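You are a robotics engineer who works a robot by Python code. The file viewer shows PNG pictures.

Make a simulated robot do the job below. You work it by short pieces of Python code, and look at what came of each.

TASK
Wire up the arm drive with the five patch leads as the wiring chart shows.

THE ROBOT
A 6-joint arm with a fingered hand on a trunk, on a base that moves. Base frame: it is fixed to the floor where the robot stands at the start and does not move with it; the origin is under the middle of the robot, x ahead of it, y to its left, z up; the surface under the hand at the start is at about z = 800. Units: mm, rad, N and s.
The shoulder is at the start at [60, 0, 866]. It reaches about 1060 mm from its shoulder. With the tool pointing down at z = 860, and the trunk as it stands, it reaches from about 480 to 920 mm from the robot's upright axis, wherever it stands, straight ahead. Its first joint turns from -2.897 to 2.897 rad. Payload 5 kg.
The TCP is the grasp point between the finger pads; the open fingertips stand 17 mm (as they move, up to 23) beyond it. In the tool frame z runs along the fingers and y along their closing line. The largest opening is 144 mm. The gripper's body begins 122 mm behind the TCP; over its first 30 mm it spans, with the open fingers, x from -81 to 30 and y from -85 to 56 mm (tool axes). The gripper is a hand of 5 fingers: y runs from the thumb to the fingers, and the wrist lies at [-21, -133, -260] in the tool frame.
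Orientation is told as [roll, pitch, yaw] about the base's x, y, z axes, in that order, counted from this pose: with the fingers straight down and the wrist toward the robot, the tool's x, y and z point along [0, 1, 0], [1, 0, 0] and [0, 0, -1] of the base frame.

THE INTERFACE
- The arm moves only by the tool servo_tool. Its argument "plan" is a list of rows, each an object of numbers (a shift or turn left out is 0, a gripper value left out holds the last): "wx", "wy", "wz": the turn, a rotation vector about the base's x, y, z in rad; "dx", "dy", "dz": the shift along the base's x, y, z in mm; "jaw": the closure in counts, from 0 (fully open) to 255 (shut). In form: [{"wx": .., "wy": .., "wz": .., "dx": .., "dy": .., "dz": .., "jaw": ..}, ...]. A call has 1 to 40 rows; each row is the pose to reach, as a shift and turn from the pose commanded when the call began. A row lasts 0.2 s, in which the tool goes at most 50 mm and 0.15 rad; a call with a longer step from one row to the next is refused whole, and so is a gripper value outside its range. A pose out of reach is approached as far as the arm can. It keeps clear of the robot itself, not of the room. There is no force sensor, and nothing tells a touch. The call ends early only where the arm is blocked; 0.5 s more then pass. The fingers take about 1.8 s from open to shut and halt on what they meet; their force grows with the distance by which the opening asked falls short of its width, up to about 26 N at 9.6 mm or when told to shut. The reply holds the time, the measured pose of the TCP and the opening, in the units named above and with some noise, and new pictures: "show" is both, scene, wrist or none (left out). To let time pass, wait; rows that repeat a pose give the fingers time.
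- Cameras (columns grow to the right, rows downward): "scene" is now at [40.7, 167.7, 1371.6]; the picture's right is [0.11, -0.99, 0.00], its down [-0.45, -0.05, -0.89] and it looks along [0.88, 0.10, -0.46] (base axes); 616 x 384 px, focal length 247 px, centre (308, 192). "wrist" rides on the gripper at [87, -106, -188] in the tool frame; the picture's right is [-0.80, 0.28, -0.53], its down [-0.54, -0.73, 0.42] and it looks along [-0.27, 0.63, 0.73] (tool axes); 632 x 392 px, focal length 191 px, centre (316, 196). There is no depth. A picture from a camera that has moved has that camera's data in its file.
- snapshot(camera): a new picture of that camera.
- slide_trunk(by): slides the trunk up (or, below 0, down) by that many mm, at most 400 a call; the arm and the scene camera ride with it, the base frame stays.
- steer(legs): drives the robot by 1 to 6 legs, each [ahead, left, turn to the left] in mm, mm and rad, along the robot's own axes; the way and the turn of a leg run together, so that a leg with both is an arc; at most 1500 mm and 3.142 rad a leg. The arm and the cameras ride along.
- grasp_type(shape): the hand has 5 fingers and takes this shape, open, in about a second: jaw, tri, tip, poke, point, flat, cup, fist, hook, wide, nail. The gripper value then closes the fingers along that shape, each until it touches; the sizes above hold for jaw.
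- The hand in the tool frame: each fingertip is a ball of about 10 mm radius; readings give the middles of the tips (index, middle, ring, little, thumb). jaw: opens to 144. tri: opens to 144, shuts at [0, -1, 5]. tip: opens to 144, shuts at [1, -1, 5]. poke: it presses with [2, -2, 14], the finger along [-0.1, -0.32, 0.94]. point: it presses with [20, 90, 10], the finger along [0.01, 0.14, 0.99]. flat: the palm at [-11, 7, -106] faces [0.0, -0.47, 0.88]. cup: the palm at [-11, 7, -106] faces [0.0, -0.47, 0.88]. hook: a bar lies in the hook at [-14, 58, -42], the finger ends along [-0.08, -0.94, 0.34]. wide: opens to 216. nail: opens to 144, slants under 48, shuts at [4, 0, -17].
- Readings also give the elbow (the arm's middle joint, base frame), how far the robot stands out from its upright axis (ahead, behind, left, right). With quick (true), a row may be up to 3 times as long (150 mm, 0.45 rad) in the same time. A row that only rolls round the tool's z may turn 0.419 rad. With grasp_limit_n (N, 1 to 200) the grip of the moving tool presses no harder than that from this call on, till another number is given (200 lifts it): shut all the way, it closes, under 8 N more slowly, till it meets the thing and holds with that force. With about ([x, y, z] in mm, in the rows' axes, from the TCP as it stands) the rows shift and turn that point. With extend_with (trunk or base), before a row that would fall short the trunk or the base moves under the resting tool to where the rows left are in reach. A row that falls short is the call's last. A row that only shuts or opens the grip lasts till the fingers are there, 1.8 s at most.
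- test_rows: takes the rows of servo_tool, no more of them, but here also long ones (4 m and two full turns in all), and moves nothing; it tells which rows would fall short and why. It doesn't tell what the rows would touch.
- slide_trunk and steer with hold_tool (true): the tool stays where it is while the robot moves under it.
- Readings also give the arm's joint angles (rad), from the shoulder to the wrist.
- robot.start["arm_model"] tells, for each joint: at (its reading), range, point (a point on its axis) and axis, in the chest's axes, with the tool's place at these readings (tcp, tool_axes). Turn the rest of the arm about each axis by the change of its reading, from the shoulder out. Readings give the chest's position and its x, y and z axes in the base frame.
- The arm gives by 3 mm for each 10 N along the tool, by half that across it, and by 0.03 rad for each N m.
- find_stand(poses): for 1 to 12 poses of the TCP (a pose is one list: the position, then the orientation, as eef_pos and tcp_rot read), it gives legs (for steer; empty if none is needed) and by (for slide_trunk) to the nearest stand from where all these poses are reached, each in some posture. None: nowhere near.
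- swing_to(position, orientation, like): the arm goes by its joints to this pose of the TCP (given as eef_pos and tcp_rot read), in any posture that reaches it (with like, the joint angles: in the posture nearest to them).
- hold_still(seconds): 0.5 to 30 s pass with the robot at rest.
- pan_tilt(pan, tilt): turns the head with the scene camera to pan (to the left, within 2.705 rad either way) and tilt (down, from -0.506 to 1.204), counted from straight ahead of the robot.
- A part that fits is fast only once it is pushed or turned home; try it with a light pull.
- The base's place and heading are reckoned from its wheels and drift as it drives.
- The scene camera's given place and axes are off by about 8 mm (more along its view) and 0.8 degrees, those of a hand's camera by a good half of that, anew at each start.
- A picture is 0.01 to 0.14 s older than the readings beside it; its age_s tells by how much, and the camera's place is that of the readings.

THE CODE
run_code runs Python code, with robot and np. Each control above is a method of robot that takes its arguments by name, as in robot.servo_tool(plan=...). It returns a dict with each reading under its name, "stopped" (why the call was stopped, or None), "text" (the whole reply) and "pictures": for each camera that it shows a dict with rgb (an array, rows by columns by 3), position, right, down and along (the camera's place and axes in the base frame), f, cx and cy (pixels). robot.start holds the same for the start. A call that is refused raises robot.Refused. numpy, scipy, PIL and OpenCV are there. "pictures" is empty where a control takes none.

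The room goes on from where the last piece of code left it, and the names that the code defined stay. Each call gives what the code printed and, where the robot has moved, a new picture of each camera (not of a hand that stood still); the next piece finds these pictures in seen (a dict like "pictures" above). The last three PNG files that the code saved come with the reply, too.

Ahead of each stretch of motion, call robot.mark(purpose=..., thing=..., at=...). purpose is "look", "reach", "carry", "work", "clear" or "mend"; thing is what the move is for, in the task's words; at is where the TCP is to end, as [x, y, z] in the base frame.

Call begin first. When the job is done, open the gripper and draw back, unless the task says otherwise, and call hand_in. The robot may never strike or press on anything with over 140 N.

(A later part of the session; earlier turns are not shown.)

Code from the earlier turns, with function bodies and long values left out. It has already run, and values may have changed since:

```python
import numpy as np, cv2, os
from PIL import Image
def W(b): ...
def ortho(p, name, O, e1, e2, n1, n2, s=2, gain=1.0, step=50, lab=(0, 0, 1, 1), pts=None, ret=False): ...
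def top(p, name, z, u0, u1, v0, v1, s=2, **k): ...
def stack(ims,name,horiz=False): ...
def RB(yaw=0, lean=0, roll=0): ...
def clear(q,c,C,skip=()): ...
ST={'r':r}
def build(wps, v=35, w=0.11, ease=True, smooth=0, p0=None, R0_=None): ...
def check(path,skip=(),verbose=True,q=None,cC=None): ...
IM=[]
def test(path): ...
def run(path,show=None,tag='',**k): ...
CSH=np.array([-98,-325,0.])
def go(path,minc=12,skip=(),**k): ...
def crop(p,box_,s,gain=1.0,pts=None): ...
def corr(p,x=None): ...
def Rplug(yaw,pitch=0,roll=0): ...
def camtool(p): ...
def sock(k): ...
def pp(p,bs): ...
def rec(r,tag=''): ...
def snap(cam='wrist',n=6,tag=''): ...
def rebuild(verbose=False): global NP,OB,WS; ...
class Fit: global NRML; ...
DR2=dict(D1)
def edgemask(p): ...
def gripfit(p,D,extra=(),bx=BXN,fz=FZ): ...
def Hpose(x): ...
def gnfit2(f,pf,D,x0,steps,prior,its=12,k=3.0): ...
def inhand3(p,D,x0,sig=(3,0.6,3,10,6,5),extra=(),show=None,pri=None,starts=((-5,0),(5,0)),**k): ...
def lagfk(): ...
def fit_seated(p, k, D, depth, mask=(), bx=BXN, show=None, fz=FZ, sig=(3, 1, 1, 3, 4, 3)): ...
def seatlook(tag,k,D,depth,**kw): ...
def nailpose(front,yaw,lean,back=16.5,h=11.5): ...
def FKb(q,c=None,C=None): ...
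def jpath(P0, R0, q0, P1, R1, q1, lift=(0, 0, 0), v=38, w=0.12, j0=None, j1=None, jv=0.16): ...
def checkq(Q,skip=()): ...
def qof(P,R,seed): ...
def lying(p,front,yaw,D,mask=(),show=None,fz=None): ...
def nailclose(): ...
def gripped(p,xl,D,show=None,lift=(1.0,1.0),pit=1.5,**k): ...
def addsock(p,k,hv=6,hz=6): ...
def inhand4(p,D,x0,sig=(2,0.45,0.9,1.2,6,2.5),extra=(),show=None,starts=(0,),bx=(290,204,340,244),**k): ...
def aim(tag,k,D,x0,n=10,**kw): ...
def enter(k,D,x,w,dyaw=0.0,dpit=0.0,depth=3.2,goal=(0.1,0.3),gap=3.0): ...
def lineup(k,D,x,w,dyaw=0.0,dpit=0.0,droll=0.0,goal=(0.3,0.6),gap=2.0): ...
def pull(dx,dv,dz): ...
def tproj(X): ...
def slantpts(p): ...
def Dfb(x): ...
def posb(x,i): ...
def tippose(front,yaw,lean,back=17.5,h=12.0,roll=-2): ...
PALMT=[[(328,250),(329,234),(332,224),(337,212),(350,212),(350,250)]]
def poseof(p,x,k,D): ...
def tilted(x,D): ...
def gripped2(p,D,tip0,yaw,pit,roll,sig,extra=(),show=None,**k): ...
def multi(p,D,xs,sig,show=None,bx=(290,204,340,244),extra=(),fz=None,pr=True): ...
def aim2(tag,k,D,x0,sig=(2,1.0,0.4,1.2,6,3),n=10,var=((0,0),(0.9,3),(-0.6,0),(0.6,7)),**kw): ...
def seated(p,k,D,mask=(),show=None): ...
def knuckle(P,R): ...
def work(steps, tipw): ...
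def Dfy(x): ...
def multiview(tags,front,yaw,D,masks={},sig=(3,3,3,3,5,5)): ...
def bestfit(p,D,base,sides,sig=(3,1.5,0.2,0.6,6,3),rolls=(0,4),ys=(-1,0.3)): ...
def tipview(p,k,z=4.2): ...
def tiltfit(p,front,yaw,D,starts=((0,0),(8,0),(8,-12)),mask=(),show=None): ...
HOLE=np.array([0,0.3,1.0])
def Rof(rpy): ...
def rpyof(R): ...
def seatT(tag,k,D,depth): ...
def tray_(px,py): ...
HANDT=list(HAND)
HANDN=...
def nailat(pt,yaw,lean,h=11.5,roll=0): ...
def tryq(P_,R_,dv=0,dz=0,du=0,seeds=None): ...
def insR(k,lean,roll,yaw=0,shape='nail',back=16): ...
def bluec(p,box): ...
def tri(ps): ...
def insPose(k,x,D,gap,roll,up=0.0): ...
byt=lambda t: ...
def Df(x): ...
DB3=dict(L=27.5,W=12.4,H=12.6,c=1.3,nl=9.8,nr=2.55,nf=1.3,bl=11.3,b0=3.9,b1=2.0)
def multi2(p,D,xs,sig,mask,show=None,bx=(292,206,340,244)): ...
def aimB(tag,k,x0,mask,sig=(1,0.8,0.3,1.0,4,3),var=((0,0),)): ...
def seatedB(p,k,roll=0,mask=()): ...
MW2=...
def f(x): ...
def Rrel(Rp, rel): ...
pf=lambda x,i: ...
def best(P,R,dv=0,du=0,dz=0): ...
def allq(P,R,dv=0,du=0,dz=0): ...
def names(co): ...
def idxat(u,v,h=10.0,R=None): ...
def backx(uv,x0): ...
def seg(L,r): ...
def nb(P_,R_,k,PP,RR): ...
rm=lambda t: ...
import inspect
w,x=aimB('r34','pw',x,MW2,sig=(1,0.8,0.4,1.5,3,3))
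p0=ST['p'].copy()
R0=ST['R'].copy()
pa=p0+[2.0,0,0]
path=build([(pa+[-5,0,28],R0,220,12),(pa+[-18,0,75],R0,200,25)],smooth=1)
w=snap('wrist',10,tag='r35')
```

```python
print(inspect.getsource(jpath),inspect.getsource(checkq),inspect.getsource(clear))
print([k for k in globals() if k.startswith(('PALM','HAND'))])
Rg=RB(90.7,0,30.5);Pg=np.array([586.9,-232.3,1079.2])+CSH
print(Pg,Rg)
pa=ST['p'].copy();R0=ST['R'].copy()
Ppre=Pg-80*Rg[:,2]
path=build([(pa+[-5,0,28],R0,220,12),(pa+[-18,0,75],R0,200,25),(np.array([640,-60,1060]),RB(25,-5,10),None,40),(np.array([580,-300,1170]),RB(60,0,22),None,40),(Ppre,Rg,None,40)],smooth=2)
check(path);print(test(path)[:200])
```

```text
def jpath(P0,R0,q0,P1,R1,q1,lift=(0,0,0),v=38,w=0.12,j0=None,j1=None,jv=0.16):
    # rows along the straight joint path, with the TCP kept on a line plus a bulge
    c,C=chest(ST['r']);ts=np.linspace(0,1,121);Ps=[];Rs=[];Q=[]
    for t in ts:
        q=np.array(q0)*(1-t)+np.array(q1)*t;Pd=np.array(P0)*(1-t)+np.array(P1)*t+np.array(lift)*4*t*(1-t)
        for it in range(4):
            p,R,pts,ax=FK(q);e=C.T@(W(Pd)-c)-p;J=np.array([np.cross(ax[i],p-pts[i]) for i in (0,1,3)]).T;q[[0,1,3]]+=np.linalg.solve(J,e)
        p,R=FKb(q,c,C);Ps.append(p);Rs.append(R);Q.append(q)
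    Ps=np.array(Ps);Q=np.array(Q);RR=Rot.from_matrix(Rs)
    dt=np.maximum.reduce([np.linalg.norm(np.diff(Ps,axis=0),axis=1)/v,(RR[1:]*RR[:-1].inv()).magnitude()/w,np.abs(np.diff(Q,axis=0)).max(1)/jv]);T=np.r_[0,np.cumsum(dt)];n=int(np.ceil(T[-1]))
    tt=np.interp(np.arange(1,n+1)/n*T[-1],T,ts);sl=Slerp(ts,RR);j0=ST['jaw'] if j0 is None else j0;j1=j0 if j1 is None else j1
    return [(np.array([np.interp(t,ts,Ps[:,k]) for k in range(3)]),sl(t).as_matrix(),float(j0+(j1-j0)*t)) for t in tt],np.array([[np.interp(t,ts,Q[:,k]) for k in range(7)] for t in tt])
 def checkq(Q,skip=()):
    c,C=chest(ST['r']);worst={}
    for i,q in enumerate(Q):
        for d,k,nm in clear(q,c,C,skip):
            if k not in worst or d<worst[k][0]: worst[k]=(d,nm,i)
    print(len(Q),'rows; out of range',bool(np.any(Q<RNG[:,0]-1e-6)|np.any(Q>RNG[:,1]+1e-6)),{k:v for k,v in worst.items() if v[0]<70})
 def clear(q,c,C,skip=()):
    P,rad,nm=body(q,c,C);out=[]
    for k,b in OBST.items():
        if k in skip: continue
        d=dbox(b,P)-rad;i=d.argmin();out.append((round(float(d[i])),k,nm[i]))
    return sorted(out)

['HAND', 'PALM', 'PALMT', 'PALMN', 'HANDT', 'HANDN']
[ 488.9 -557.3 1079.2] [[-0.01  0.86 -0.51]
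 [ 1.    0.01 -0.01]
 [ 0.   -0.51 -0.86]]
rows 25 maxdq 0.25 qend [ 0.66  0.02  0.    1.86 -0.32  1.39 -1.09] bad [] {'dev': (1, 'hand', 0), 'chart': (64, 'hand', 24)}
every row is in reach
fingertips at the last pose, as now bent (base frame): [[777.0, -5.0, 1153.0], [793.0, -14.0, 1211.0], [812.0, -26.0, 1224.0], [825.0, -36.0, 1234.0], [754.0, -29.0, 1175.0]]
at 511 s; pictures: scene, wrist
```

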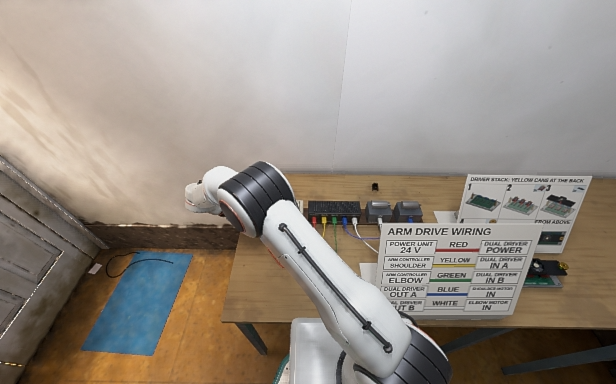

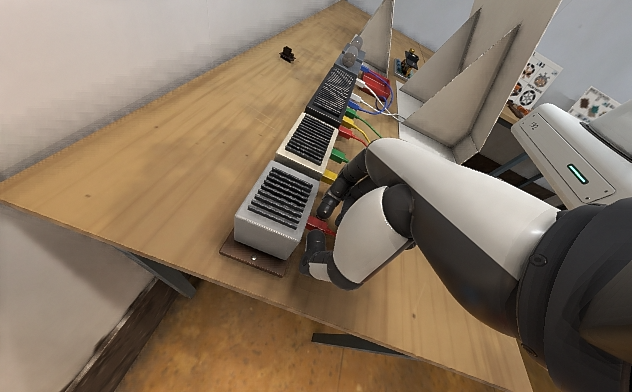

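```python
Pm=np.array([615,-130,945.]);Rm=RB(15,-12,5)
path=build([(pa+[-5,0,28],R0,220,12),(pa+[-18,0,75],R0,205,25),(Pm,Rm,150,38)],smooth=1)
check(path[2:],q=None)
robot.mark(purpose='clear',thing='red plug in POWER UNIT 24 V',at=[float(a) for a in W(Pm)])
r=go(path,minc=0)
w=snap('wrist',10,tag='f1');rebuild()
s=snap('scene',6,tag='fs1')
stack([crop(w,(150,60,450,330),5,1.2)],'a.png')
```

```text
rows 9 maxdq 0.16 qend [-0.68  0.26  0.    2.21 -1.06  1.07  2.35] bad [] {'dev': (9, 'hand', 0)}
rows 11 maxdq 0.16 qend [-0.68  0.26  0.    2.21 -1.06  1.07  2.35] bad [] {'dev': (0, 'hand', 0)}
t 514.5 pos [ 609.54 -129.3   947.3 ] err [-5.46  0.7   2.3 ] rot err(deg) [-0.02  0.02 -0.01] w 59.4 q [-0.698, 0.255, 0.0, 2.217, -1.054, 1.077, 2.351]
at 515 s; pictures: scene, wrist, a.png
```

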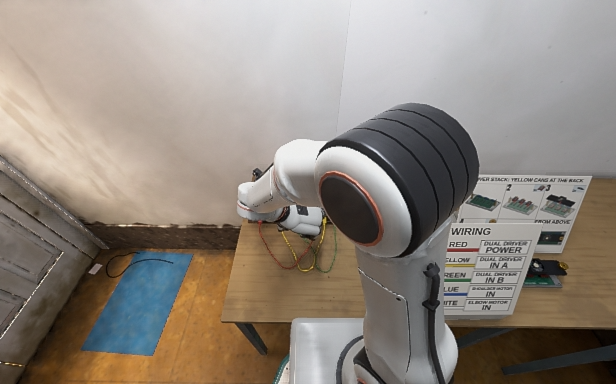

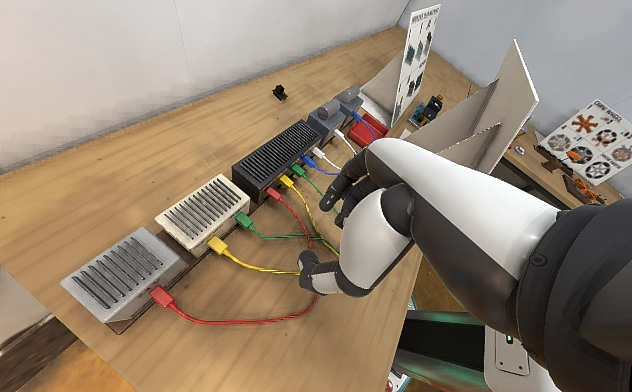

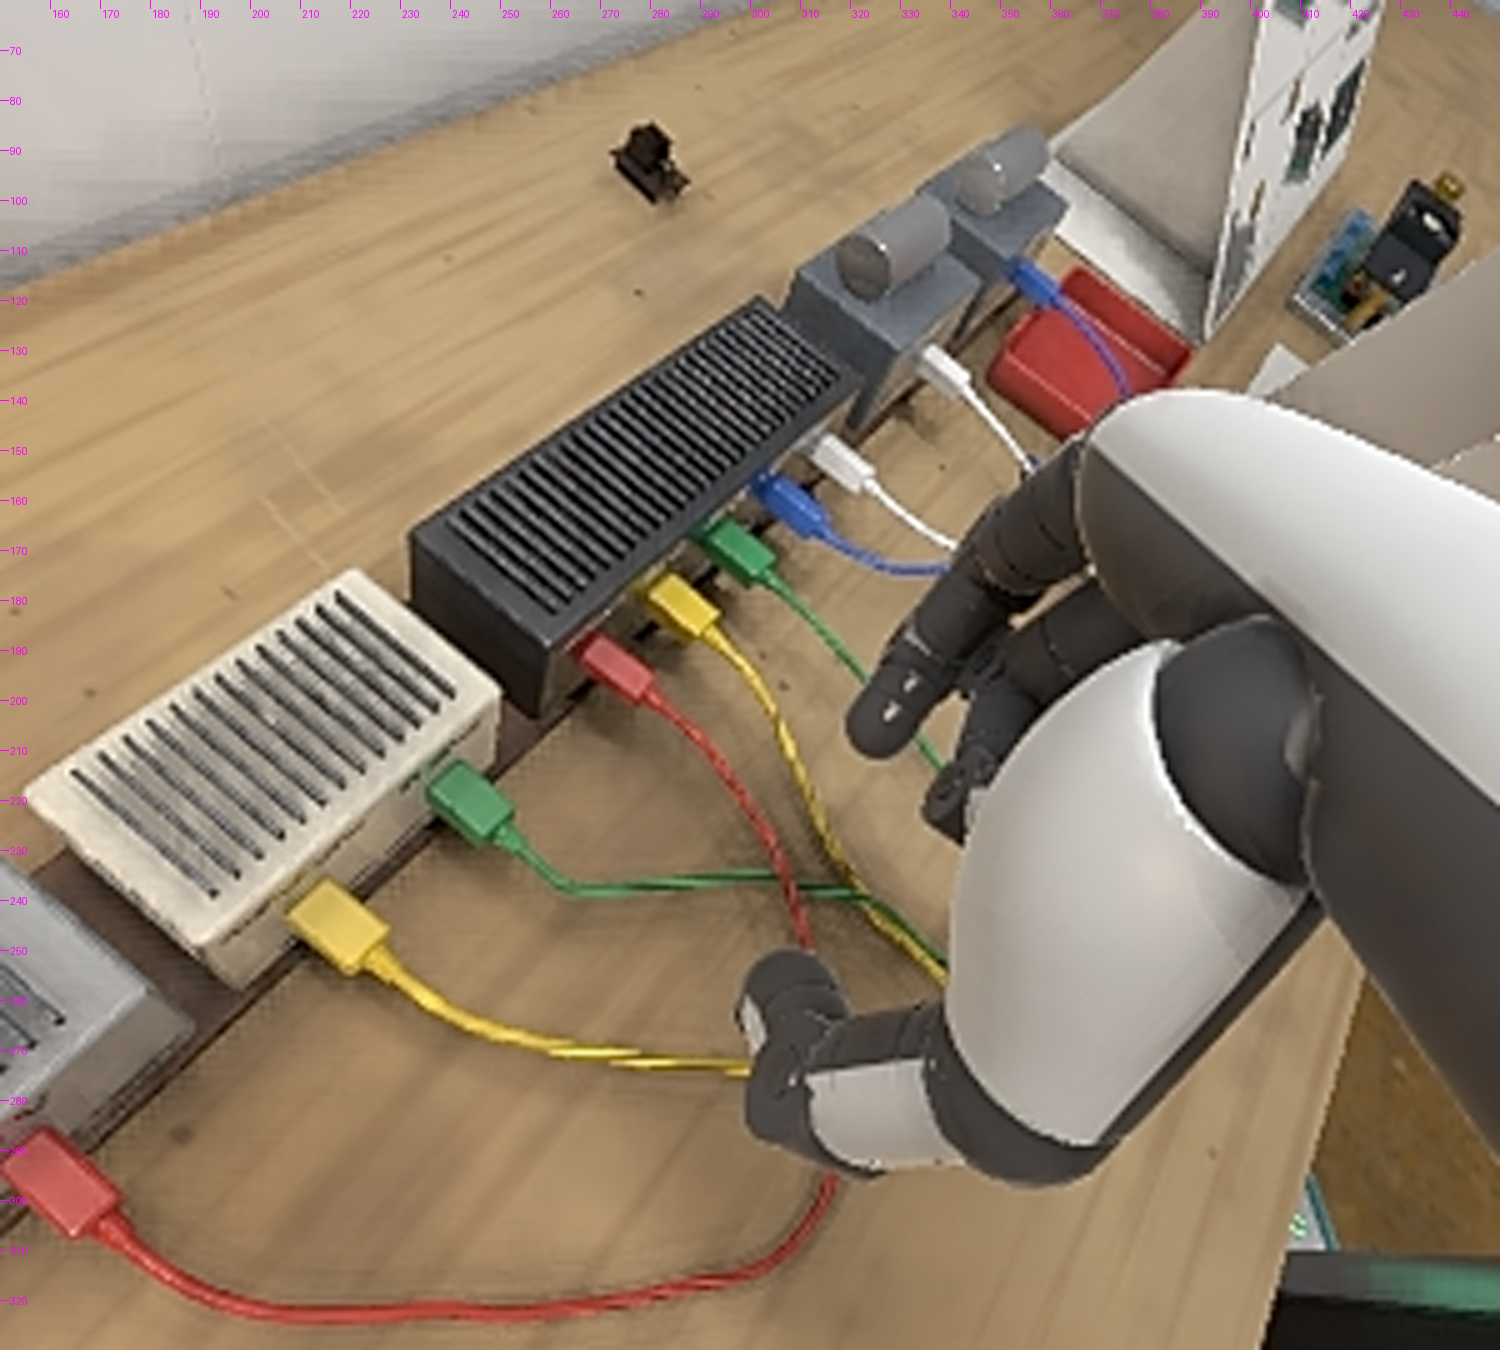

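```python
for k in ('cS','cE','INA','INB'): seated(w,k,DR2)
for k in ('pw','POWER','OUTA','OUTB','mE','mS'): seatedB(w,k,0)
```

```text
f1 cS front-sock [-0.98  0.76 -0.08] down,yaw,roll [-2.21  1.82 -0.23] rob 1.54
f1 cE front-sock [-0.78  0.07 -0.06] down,yaw,roll [-1.42 -1.13  5.93] rob 1.52
f1 INA front-sock [-0.86 -0.06 -0.  ] down,yaw,roll [-1.75 -1.11  0.46] rob 1.55
f1 INB front-sock [-0.75 -0.17  0.03] down,yaw,roll [-0.2   0.23 -0.86] rob 1.59
f1 pw front-sock [-0.68  0.09  1.01] down,yaw,roll [-0.37 -0.82  2.98] rob 1.32
f1 POWER front-sock [-1.34  0.77  0.92] down,yaw,roll [-0.23  2.55 -1.48] rob 1.28
f1 OUTA front-sock [-0.93  0.2   0.94] down,yaw,roll [ 0.03 -1.9  -1.26] rob 1.76
f1 OUTB front-sock [-0.82  0.04  1.06] down,yaw,roll [-2.78  0.33  0.96] rob 1.53
f1 mE front-sock [-0.71  0.52  0.91] down,yaw,roll [-1.87 -0.27 -1.57] rob 1.44
f1 mS front-sock [-0.72  0.3   1.  ] down,yaw,roll [-1.48 -2.02  6.17] rob 1.95
at 515 s; pictures: none, as the robot has not moved
```

```python
def seatedB2(p,k,x0,show,D=DB3):
    q=corr(p);c=np.array(pp(p,[sock(k)+[a,b,d] for a in(0,-36) for b in(-8,8) for d in(-8,8)]));bx=(max(int(c[:,0].min())-3,0),max(int(c[:,1].min())-3,0),min(int(c[:,0].max())+4,632),min(int(c[:,1].max())+4,392))
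    Ds=dict(D);Ds['nl']=2.0;Ds['nf']=0.3;f=Fit(p['rgb'],bx,edgemask(p),1.0,8,(0.35,0.2))
    pf=lambda x:(q['Rb'],q['Pb'],Rplug(x[4],x[3],x[5]),sock(k)+x[:3]);x0=np.array(x0,float)
    x,Cv,_=gnfit2(f,pf,Ds,x0,[.25,.25,.25,1,1,2],(np.array([0,0.3,1.0,0,0,0.]),[2,0.3,0.3,1,1,8]),its=12);print(p['tag'],k,'front-sock',x[:3],'down,yaw,roll',x[3:],'rob %.2f'%f.rob);show.append(f.show(pf(x),Ds,14));return x
sh=[]
for k in ('POWER','pw','OUTA'): seatedB2(w,k,[-0.5,0.3,1,0,0,0],sh)
stack(sh,'a.png')
```

```text
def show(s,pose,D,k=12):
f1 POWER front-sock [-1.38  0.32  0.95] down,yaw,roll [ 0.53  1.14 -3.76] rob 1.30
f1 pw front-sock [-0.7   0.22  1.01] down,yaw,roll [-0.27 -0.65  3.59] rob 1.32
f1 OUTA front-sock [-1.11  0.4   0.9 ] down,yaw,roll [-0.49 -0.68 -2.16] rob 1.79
at 515 s; pictures: a.png
```

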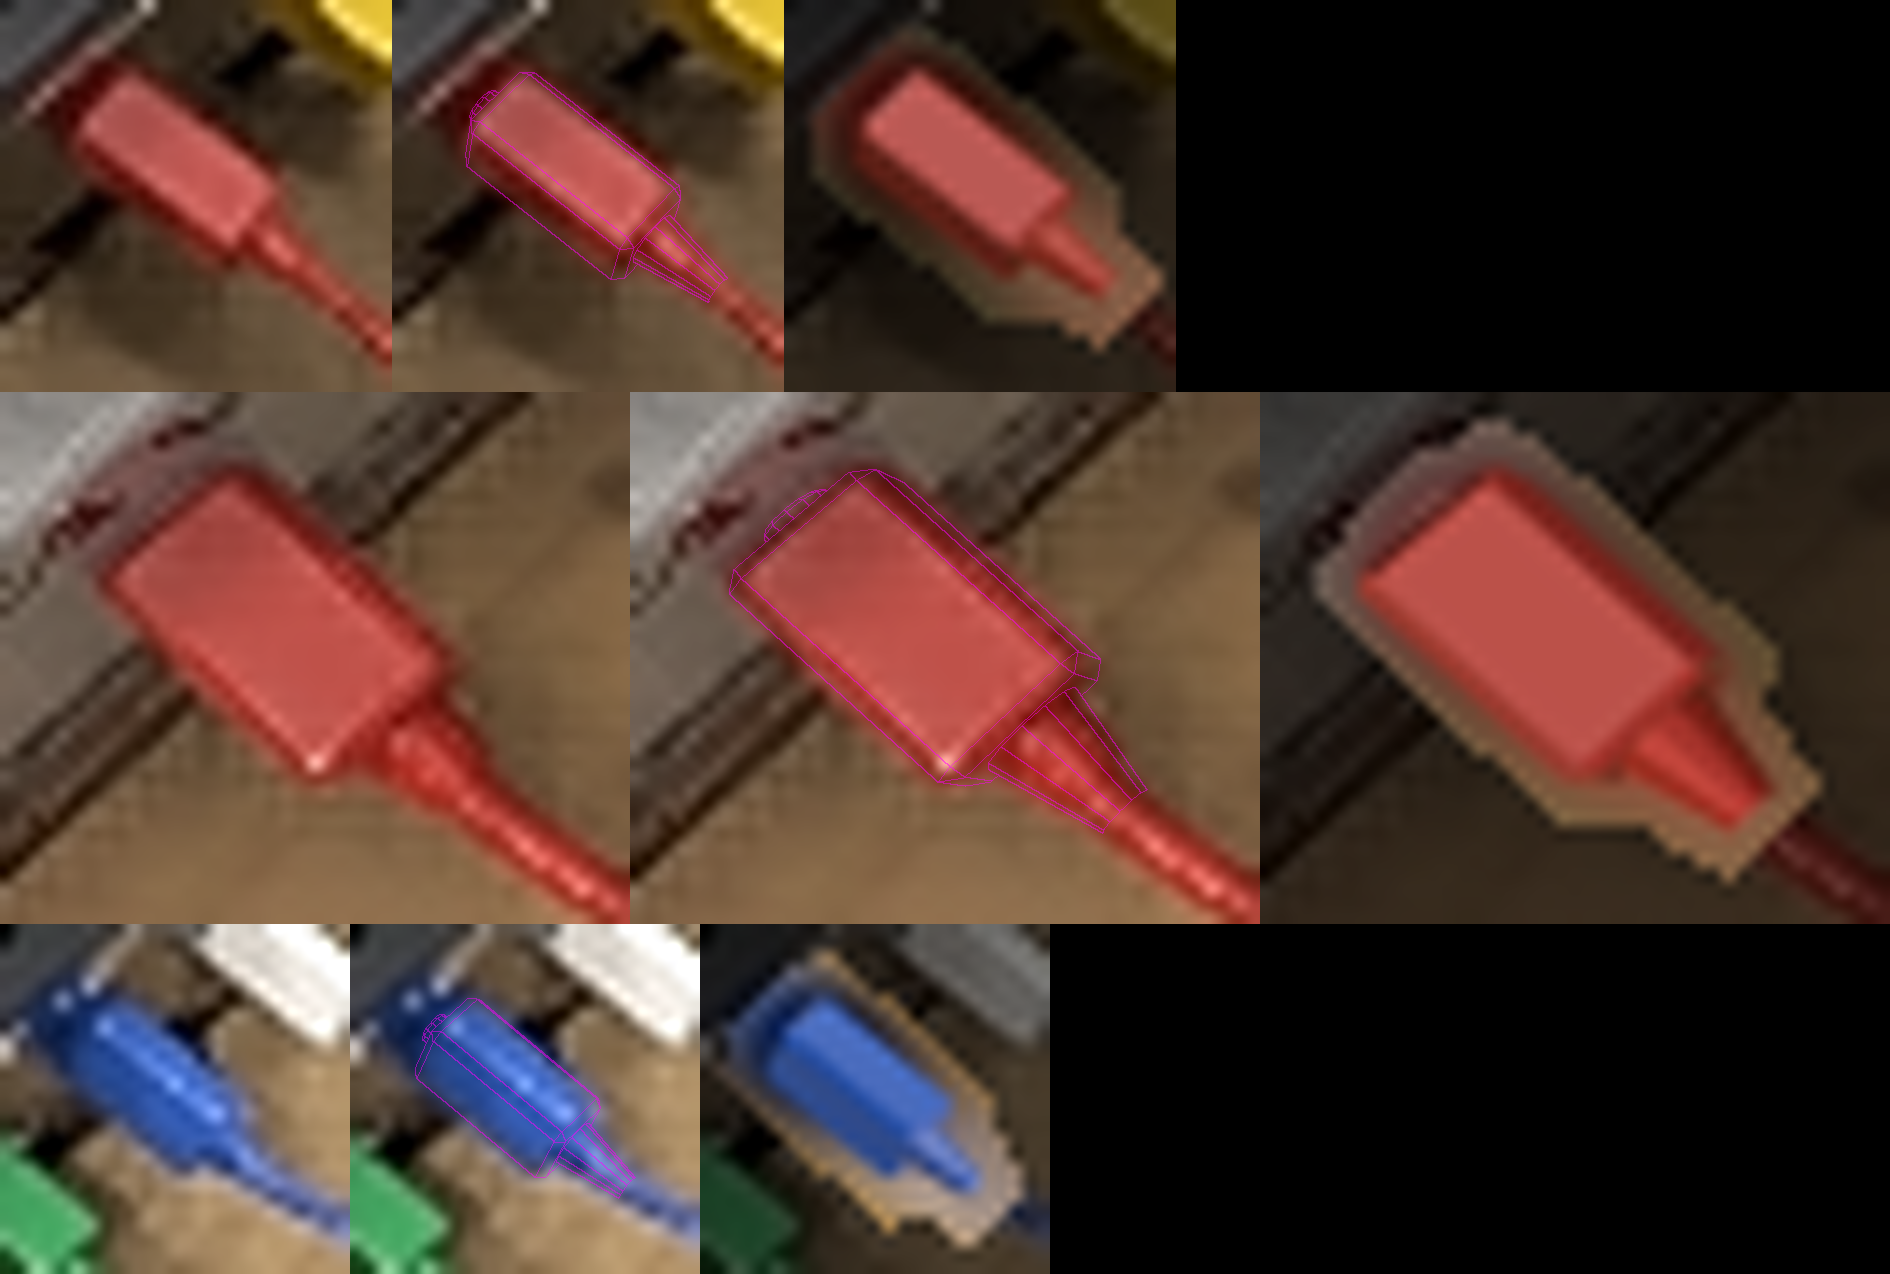

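```python
tags=[p.get('tag') for p in IM if p.get('cam')=='wrist'][-40:];print(tags)
for p in [p for p in IM if p.get('cam')=='wrist' and p.get('tag')][-26:]:
    q=corr(p);print(p['tag'],np.round(q['Pb']),np.round(pp(p,[sock('POWER')])[0]))
```

```text
['r3', 'r4', 'r5', 'r6', 'r7', 'r8', 'r9', 'r10', 'r11', 'r12', 'r13', 'r13b', 'r14_0', 'r14_1', 'r14_2', 'r14_3', 'r14_4', 'r14_5', 'r15', 'r16', 'r17', 'r18', 'r19', 'r20', 'r21', 'r22', 'r23', 'r24', 'r25', 'r26', 'r27', 'r28', 'r29', 'r30', 'r31', 'r32', 'r33', 'r34', 'r35', 'f1']
r14_2 [ 733.  121. 1475.] [288. 233.]
r14_3 [ 733.  121. 1475.] [289. 233.]
r14_4 [ 733.  121. 1474.] [289. 233.]
r14_5 [ 733.  121. 1474.] [289. 233.]
r15 [ 567.   67. 1258.] [236. 190.]
r16 [ 734.  -58. 1038.] [290. 212.]
r17 [ 739.  -57. 1034.] [294. 215.]
r18 [ 740.  -22. 1005.] [295. 216.]
r19 [ 750.  -23. 1005.] [300. 218.]
r20 [ 754.  -23. 1005.] [302. 220.]
r21 [ 759.  -23. 1005.] [306. 222.]
r22 [ 762.  -23. 1005.] [308. 222.]
r23 [ 759.  -23. 1006.] [306. 222.]
r24 [ 724.   -6. 1069.] [279. 229.]
r25 [ 540.  138. 1051.] [368. 142.]
r26 [ 539.  139. 1004.] [385. 125.]
r27 [ 730.  145. 1038.] [328. 125.]
r28 [ 733.  146. 1039.] [332. 127.]
r29 [ 738.  144. 1039.] [334. 129.]
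r30 [ 740.  145. 1039.] [335. 129.]
r31 [ 742.  144. 1038.] [336. 129.]
r32 [ 747.  146. 1039.] [338. 130.]
r33 [ 747.  146. 1039.] [338. 130.]
r34 [ 745.  146. 1040.] [338. 130.]
r35 [ 744.  147. 1039.] [337. 130.]
f1 [ 627.  -18. 1165.] [268. 190.]
at 515 s; pictures: none, as the robot has not moved
```

```python
sh=[]
for t in ('r24','r27','r35'):
    p=byt(t) if not isinstance(byt(t),list) else byt(t)[-1]
    seatedB2(p,'POWER',[-0.5,0.3,1,0,0,0],sh);seated(p,'INA',DR2);seated(p,'INB',DR2)
stack(sh,'a.png')
```

```text
r24 POWER front-sock [-0.69  0.07  1.09] down,yaw,roll [ 0.55  0.82 -4.56] rob 1.04
r24 INA front-sock [ 0.24  0.48 -0.06] down,yaw,roll [-0.39 -1.71  2.1 ] rob 0.95
r24 INB front-sock [ 0.34  0.34 -0.09] down,yaw,roll [-0.94  0.55  3.19] rob 0.99
r27 POWER front-sock [-1.19  0.28  1.03] down,yaw,roll [ 0.75  0.67 -8.56] rob 2.05
r27 INA front-sock [-0.34 -0.58  0.16] down,yaw,roll [-2.06 -1.   -1.11] rob 1.88
r27 INB front-sock [ 0.42  0.06 -0.07] down,yaw,roll [-1.35  3.12  3.06] rob 2.05
r35 POWER front-sock [-0.74  0.35  0.92] down,yaw,roll [ 0.31  0.87 -7.5 ] rob 2.25
r35 INA front-sock [-0.98 -0.53  0.11] down,yaw,roll [-1.36 -2.49 -1.91] rob 1.93
r35 INB front-sock [-0.67 -0.09  0.05] down,yaw,roll [ 0.39 -1.18  1.72] rob 2.22
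at 515 s; pictures: a.png
```

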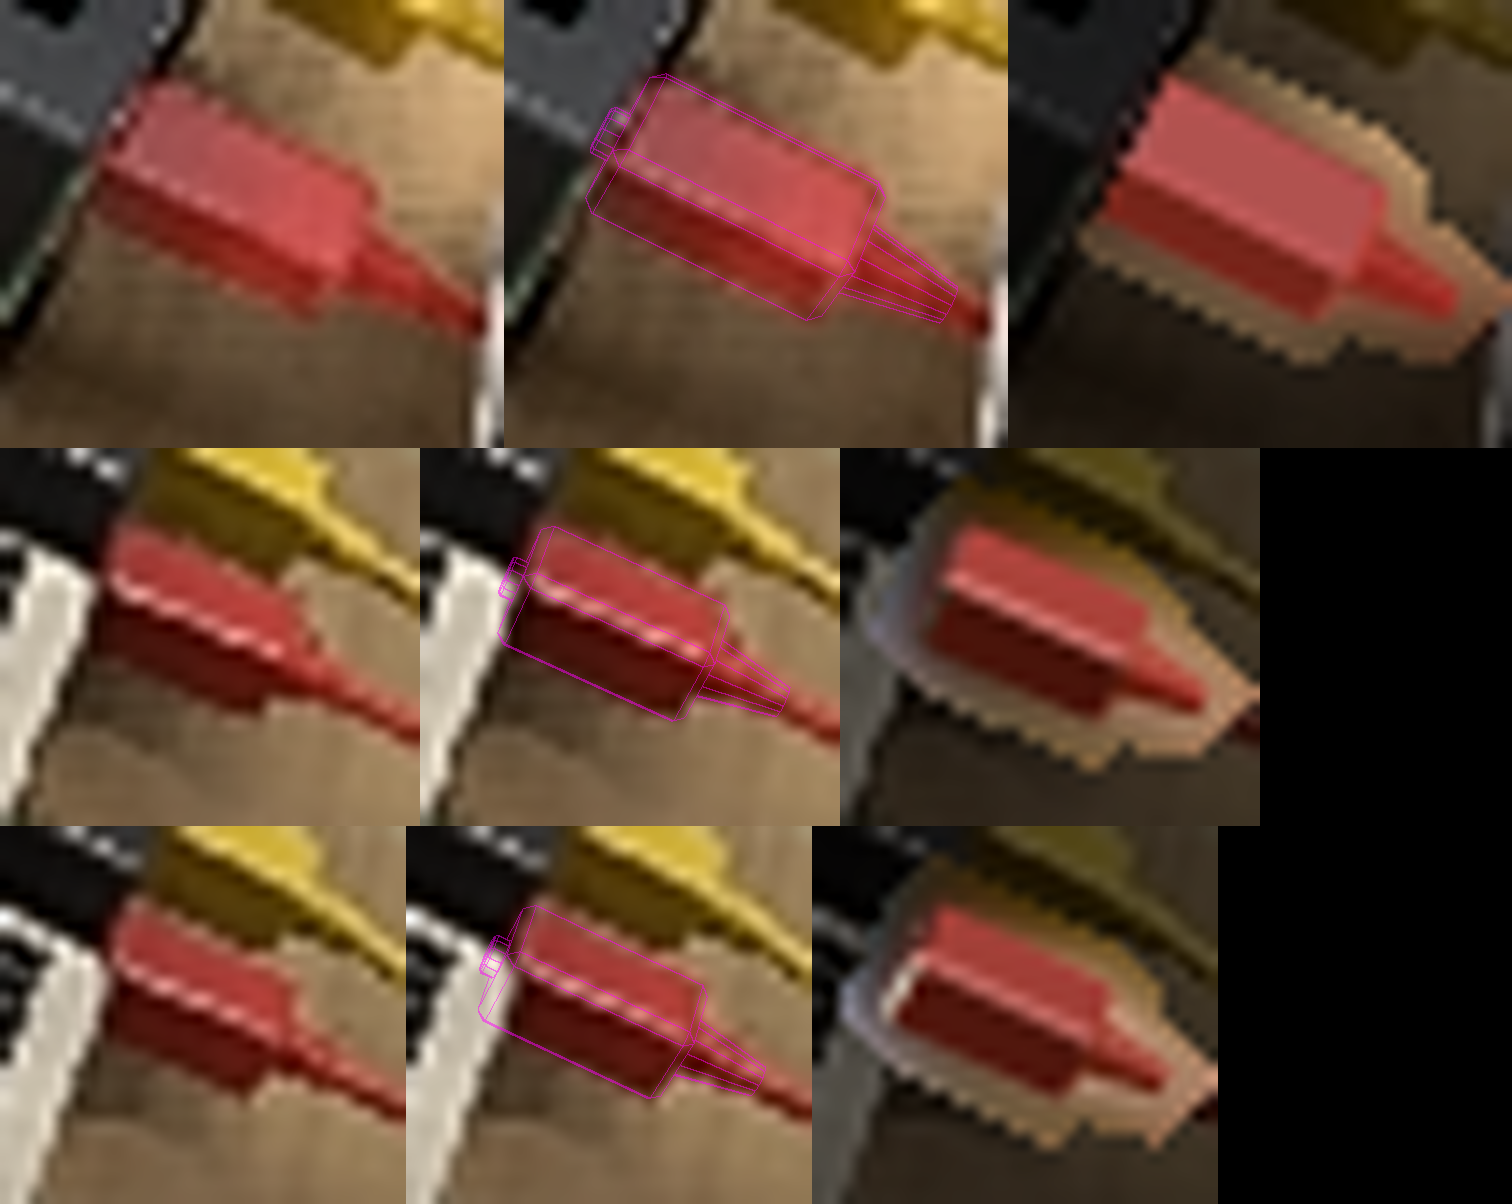

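```python
def g1(t):
    p=byt(t);return p[-1] if isinstance(p,list) else p
for t in ['r18','r19','r20','r21','r22','r23','r28','r29','r30','r31','r32','r33','r34']:
    p=g1(t);tp,tR=camtool(p);k='POWER' if int(t[1:])<24 else 'pw';print(t,'TCP-sock',tp-sock(k),'lag',tp-p['cmd'][0])
sh=[]
for t in ['r20','r21','r22','r23']:
    p=g1(t);sh.append(crop(p,(285,200,345,245),14,1.4))
stack([Image.fromarray(np.hstack([np.array(a) for a in sh[:2]])),Image.fromarray(np.hstack([np.array(a) for a in sh[2:]]))],'a.png')
```

```text
r18 TCP-sock [-32.41  -3.67 -11.19] lag [-6.85  1.66  1.03]
r19 TCP-sock [-26.36  -2.49 -11.84] lag [-7.99  1.85  0.73]
r20 TCP-sock [-22.65  -2.37 -11.58] lag [-8.78  1.66  0.79]
r21 TCP-sock [-18.01  -2.79 -11.03] lag [-9.64  0.84  1.04]
r22 TCP-sock [-15.65  -2.68 -11.54] lag [-11.77   0.66   0.52]
r23 TCP-sock [-17.32  -2.29 -10.9 ] lag [-3.15  2.05  1.17]
r28 TCP-sock [-30.85  -0.2  -12.34] lag [-6.39  2.75  0.14]
r29 TCP-sock [-25.84  -1.79 -12.46] lag [-7.38  1.96  0.67]
r30 TCP-sock [-23.53  -1.28 -12.87] lag [-8.87  1.77  0.56]
r31 TCP-sock [-21.49  -1.84 -13.5 ] lag [-11.03   1.22  -0.07]
r32 TCP-sock [-17.36  -0.45 -12.76] lag [-10.11   1.11   0.07]
r33 TCP-sock [-16.58  -0.06 -12.8 ] lag [-12.53   1.29   0.04]
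r34 TCP-sock [-18.01  -0.13 -12.43] lag [-4.45  1.72  0.2 ]
at 515 s; pictures: a.png
```

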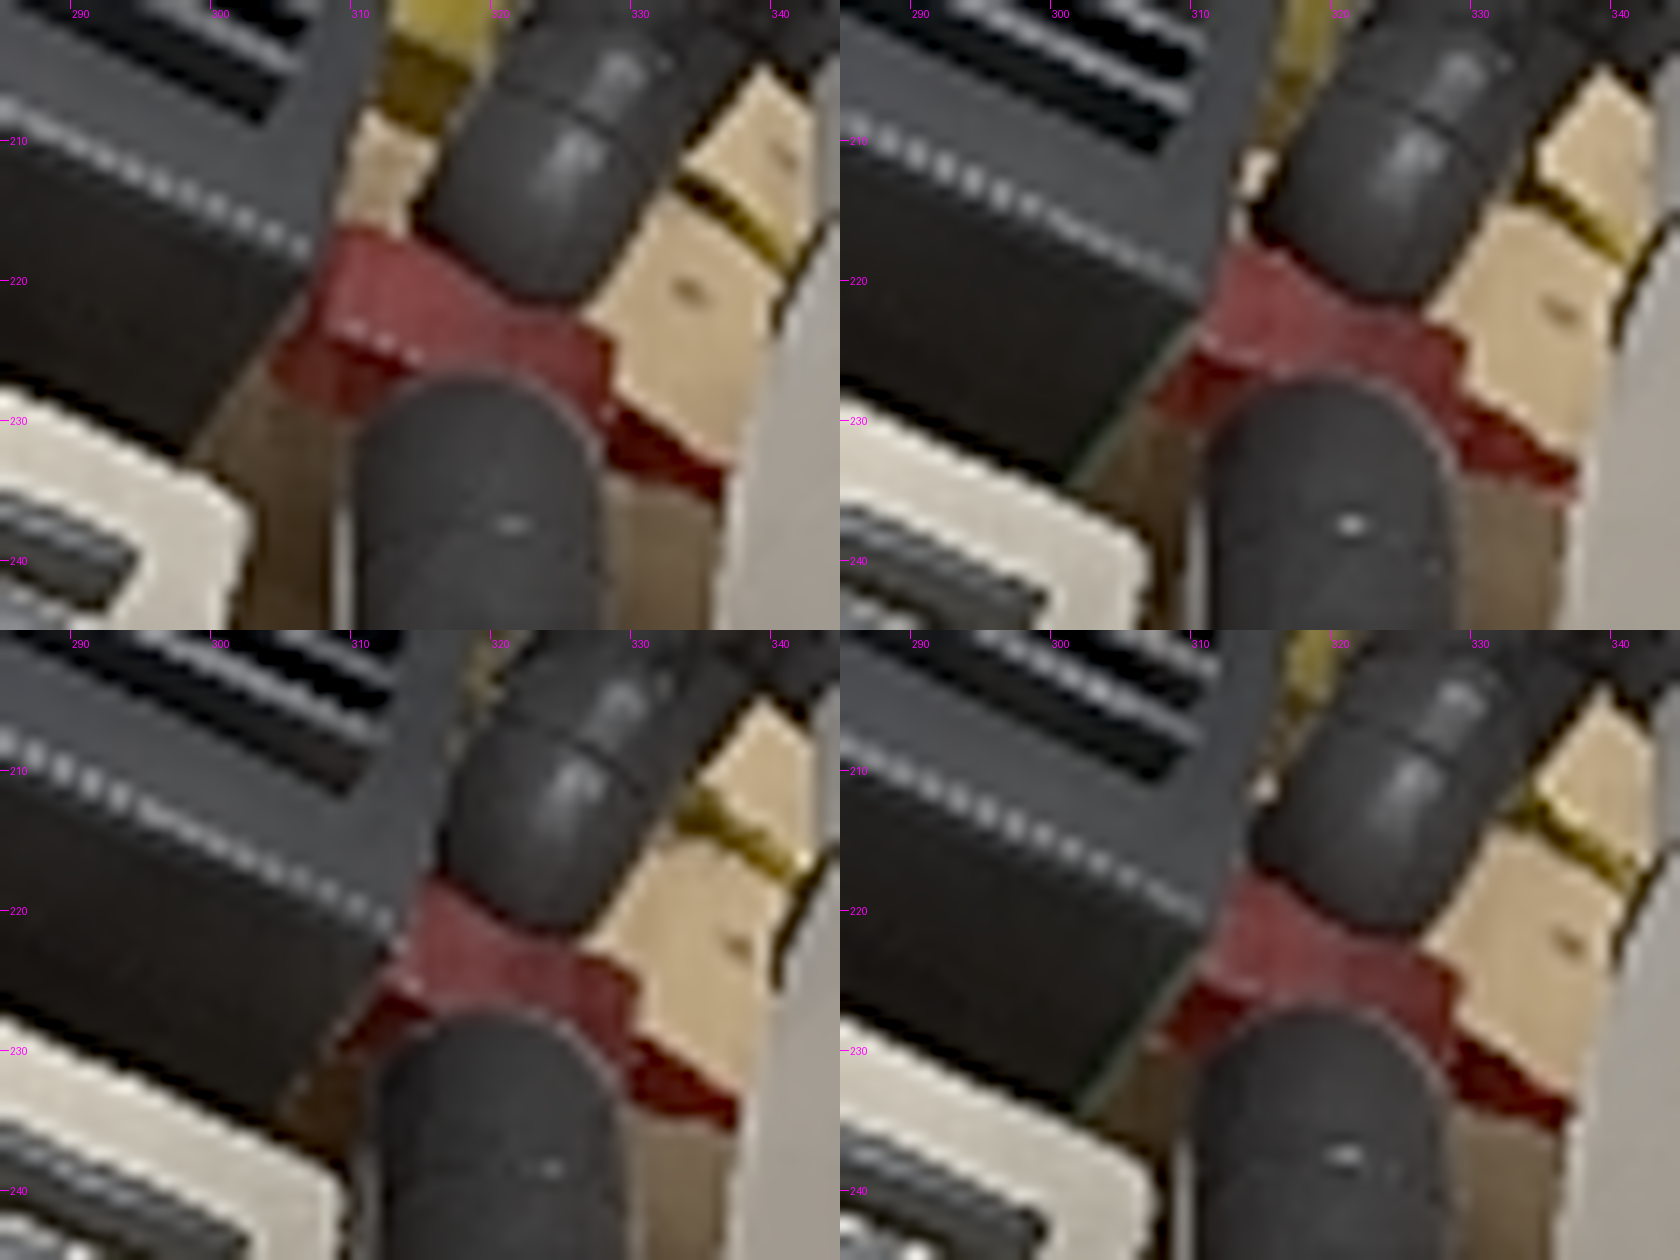

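```python
print(DB3,DR2,{k:np.round(sock(k),2).tolist() for k in ('pw','cS','cE','POWER','INA','INB','OUTA','OUTB','mE','mS')})
p=g1('r24')
for k in ('POWER','OUTA','OUTB'): 
    try: seatedB(p,k,0)
    except Exception as e: print(k,e)
a=top(p,None,848.5,680,735,-160,-360,9,gain=1.3) if 'gain' in inspect.signature(ortho).parameters else top(p,None,848.5,680,735,-160,-360,9)
b=top(w,None,848.5,680,735,-160,-360,9)
stack([a,b],'a.png');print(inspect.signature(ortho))
```

```text
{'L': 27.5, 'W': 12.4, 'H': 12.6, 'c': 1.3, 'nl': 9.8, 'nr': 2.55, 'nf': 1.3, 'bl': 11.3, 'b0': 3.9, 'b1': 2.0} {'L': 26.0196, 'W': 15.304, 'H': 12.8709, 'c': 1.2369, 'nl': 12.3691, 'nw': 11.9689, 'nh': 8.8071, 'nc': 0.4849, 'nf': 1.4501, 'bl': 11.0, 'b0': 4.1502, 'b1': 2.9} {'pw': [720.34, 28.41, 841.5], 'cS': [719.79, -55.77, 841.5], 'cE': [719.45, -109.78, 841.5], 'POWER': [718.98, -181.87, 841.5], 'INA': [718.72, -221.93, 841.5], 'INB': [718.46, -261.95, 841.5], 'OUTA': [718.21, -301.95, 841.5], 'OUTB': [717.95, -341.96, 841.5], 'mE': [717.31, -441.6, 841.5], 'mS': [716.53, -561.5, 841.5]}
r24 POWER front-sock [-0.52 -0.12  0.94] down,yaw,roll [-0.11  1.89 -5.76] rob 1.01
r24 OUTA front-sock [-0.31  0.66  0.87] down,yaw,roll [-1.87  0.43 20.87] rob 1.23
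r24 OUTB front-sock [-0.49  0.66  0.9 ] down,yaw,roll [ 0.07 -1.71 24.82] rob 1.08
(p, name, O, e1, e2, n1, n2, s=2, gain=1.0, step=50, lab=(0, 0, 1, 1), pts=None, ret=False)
at 515 s; pictures: a.png
```

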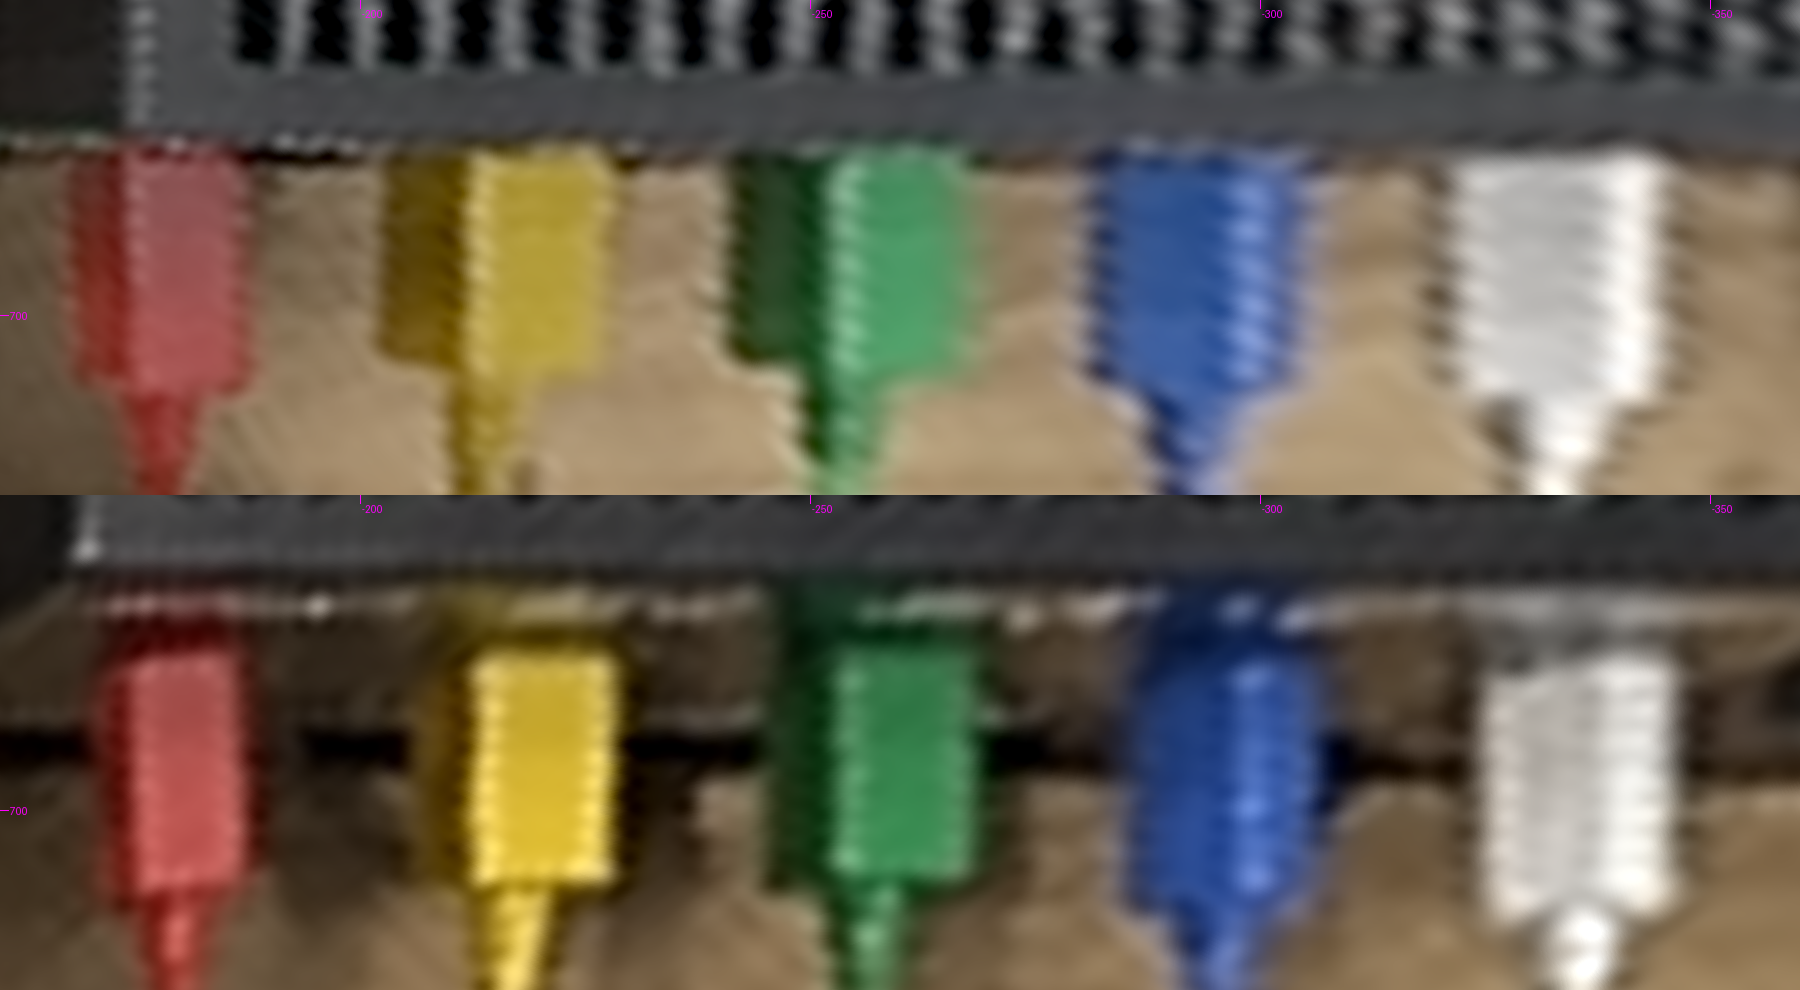

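```python
a=top(w,None,802,340,740,120,-620,2.2)
b=top(s,None,802,340,740,120,-620,2.2)
stack([a,b],'a.png')
print([ (p['tag'],np.round(corr(p)['Pb']).tolist()) for p in IM if p.get('cam')=='scene' and p.get('tag')][-8:])
```

```text
Traceback (most recent call last):
  File "code413", line 4, in <module>
    print([ (p['tag'],np.round(corr(p)['Pb']).tolist()) for p in IM if p.get('cam')=='scene' and p.get('tag')][-8:])
                               ~~~~~~~^^^^^^
KeyError: 'Pb'
at 515 s; pictures: a.png
```

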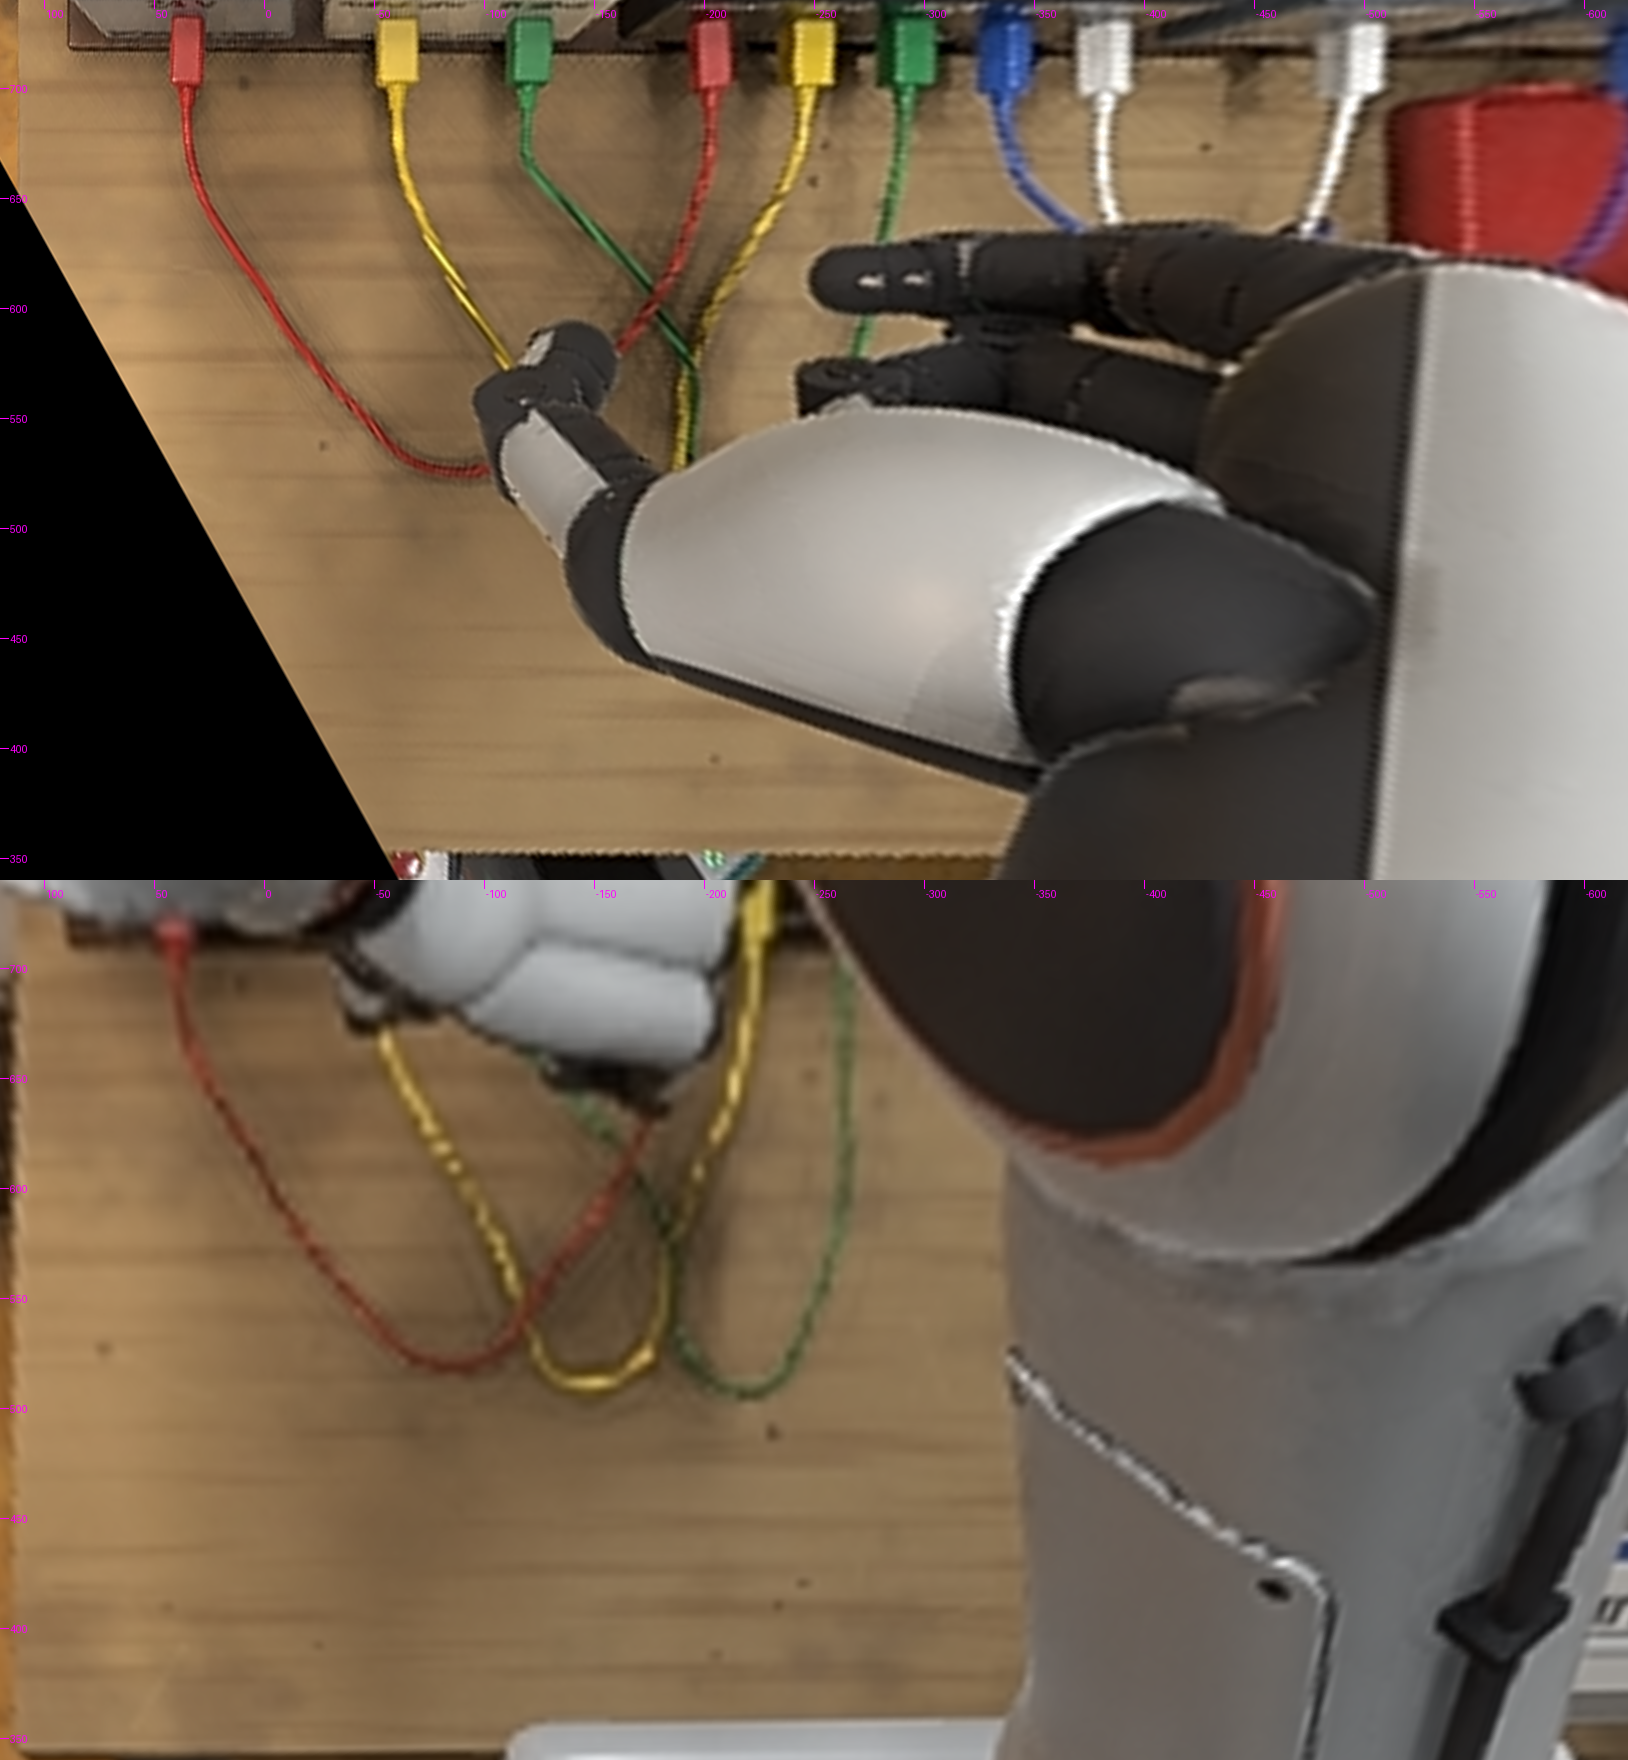

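```python
robot.mark(purpose='reach',thing='wiring chart',at=[float(a) for a in W(Pg)])
PALM=PALMT;HAND=HANDT
r=rec(robot.grasp_type(shape='jaw'),'');ST['r']=r;ST['jaw']=0
print(r['width'],r['fingertips']);print(np.shape(HANDT),np.shape(HANDN),np.shape(PALMT))
Ppre=Pg-80*Rg[:,2]+[6,-1.5,-1.5]
path=build([(np.array([600,-210,1085]),RB(40,-6,14),50,42),(np.array([570,-380,1165]),RB(68,-2,24),100,42),(Ppre,Rg,135,42)],smooth=2)
check(path);print(test(path)[:100])
```

```text
137.3 [[6.7, 79.1, 5.0], [-16.0, 79.0, 6.2], [-39.7, 73.7, 2.4], [-61.9, 66.2, -20.2], [-0.7, -81.0, 2.8]]
Traceback (most recent call last):
  File "code414", line 4, in <module>
    print(r['width'],r['fingertips']);print(np.shape(HANDT),np.shape(HANDN),np.shape(PALMT))
                                            ~~~~~~~~^^^^^^^
ValueError: setting an array element with a sequence. The requested array has an inhomogeneous shape after 2 dimensions. The detected shape was (13, 2) + inhomogeneous part.
at 515 s; pictures: scene, wrist
```

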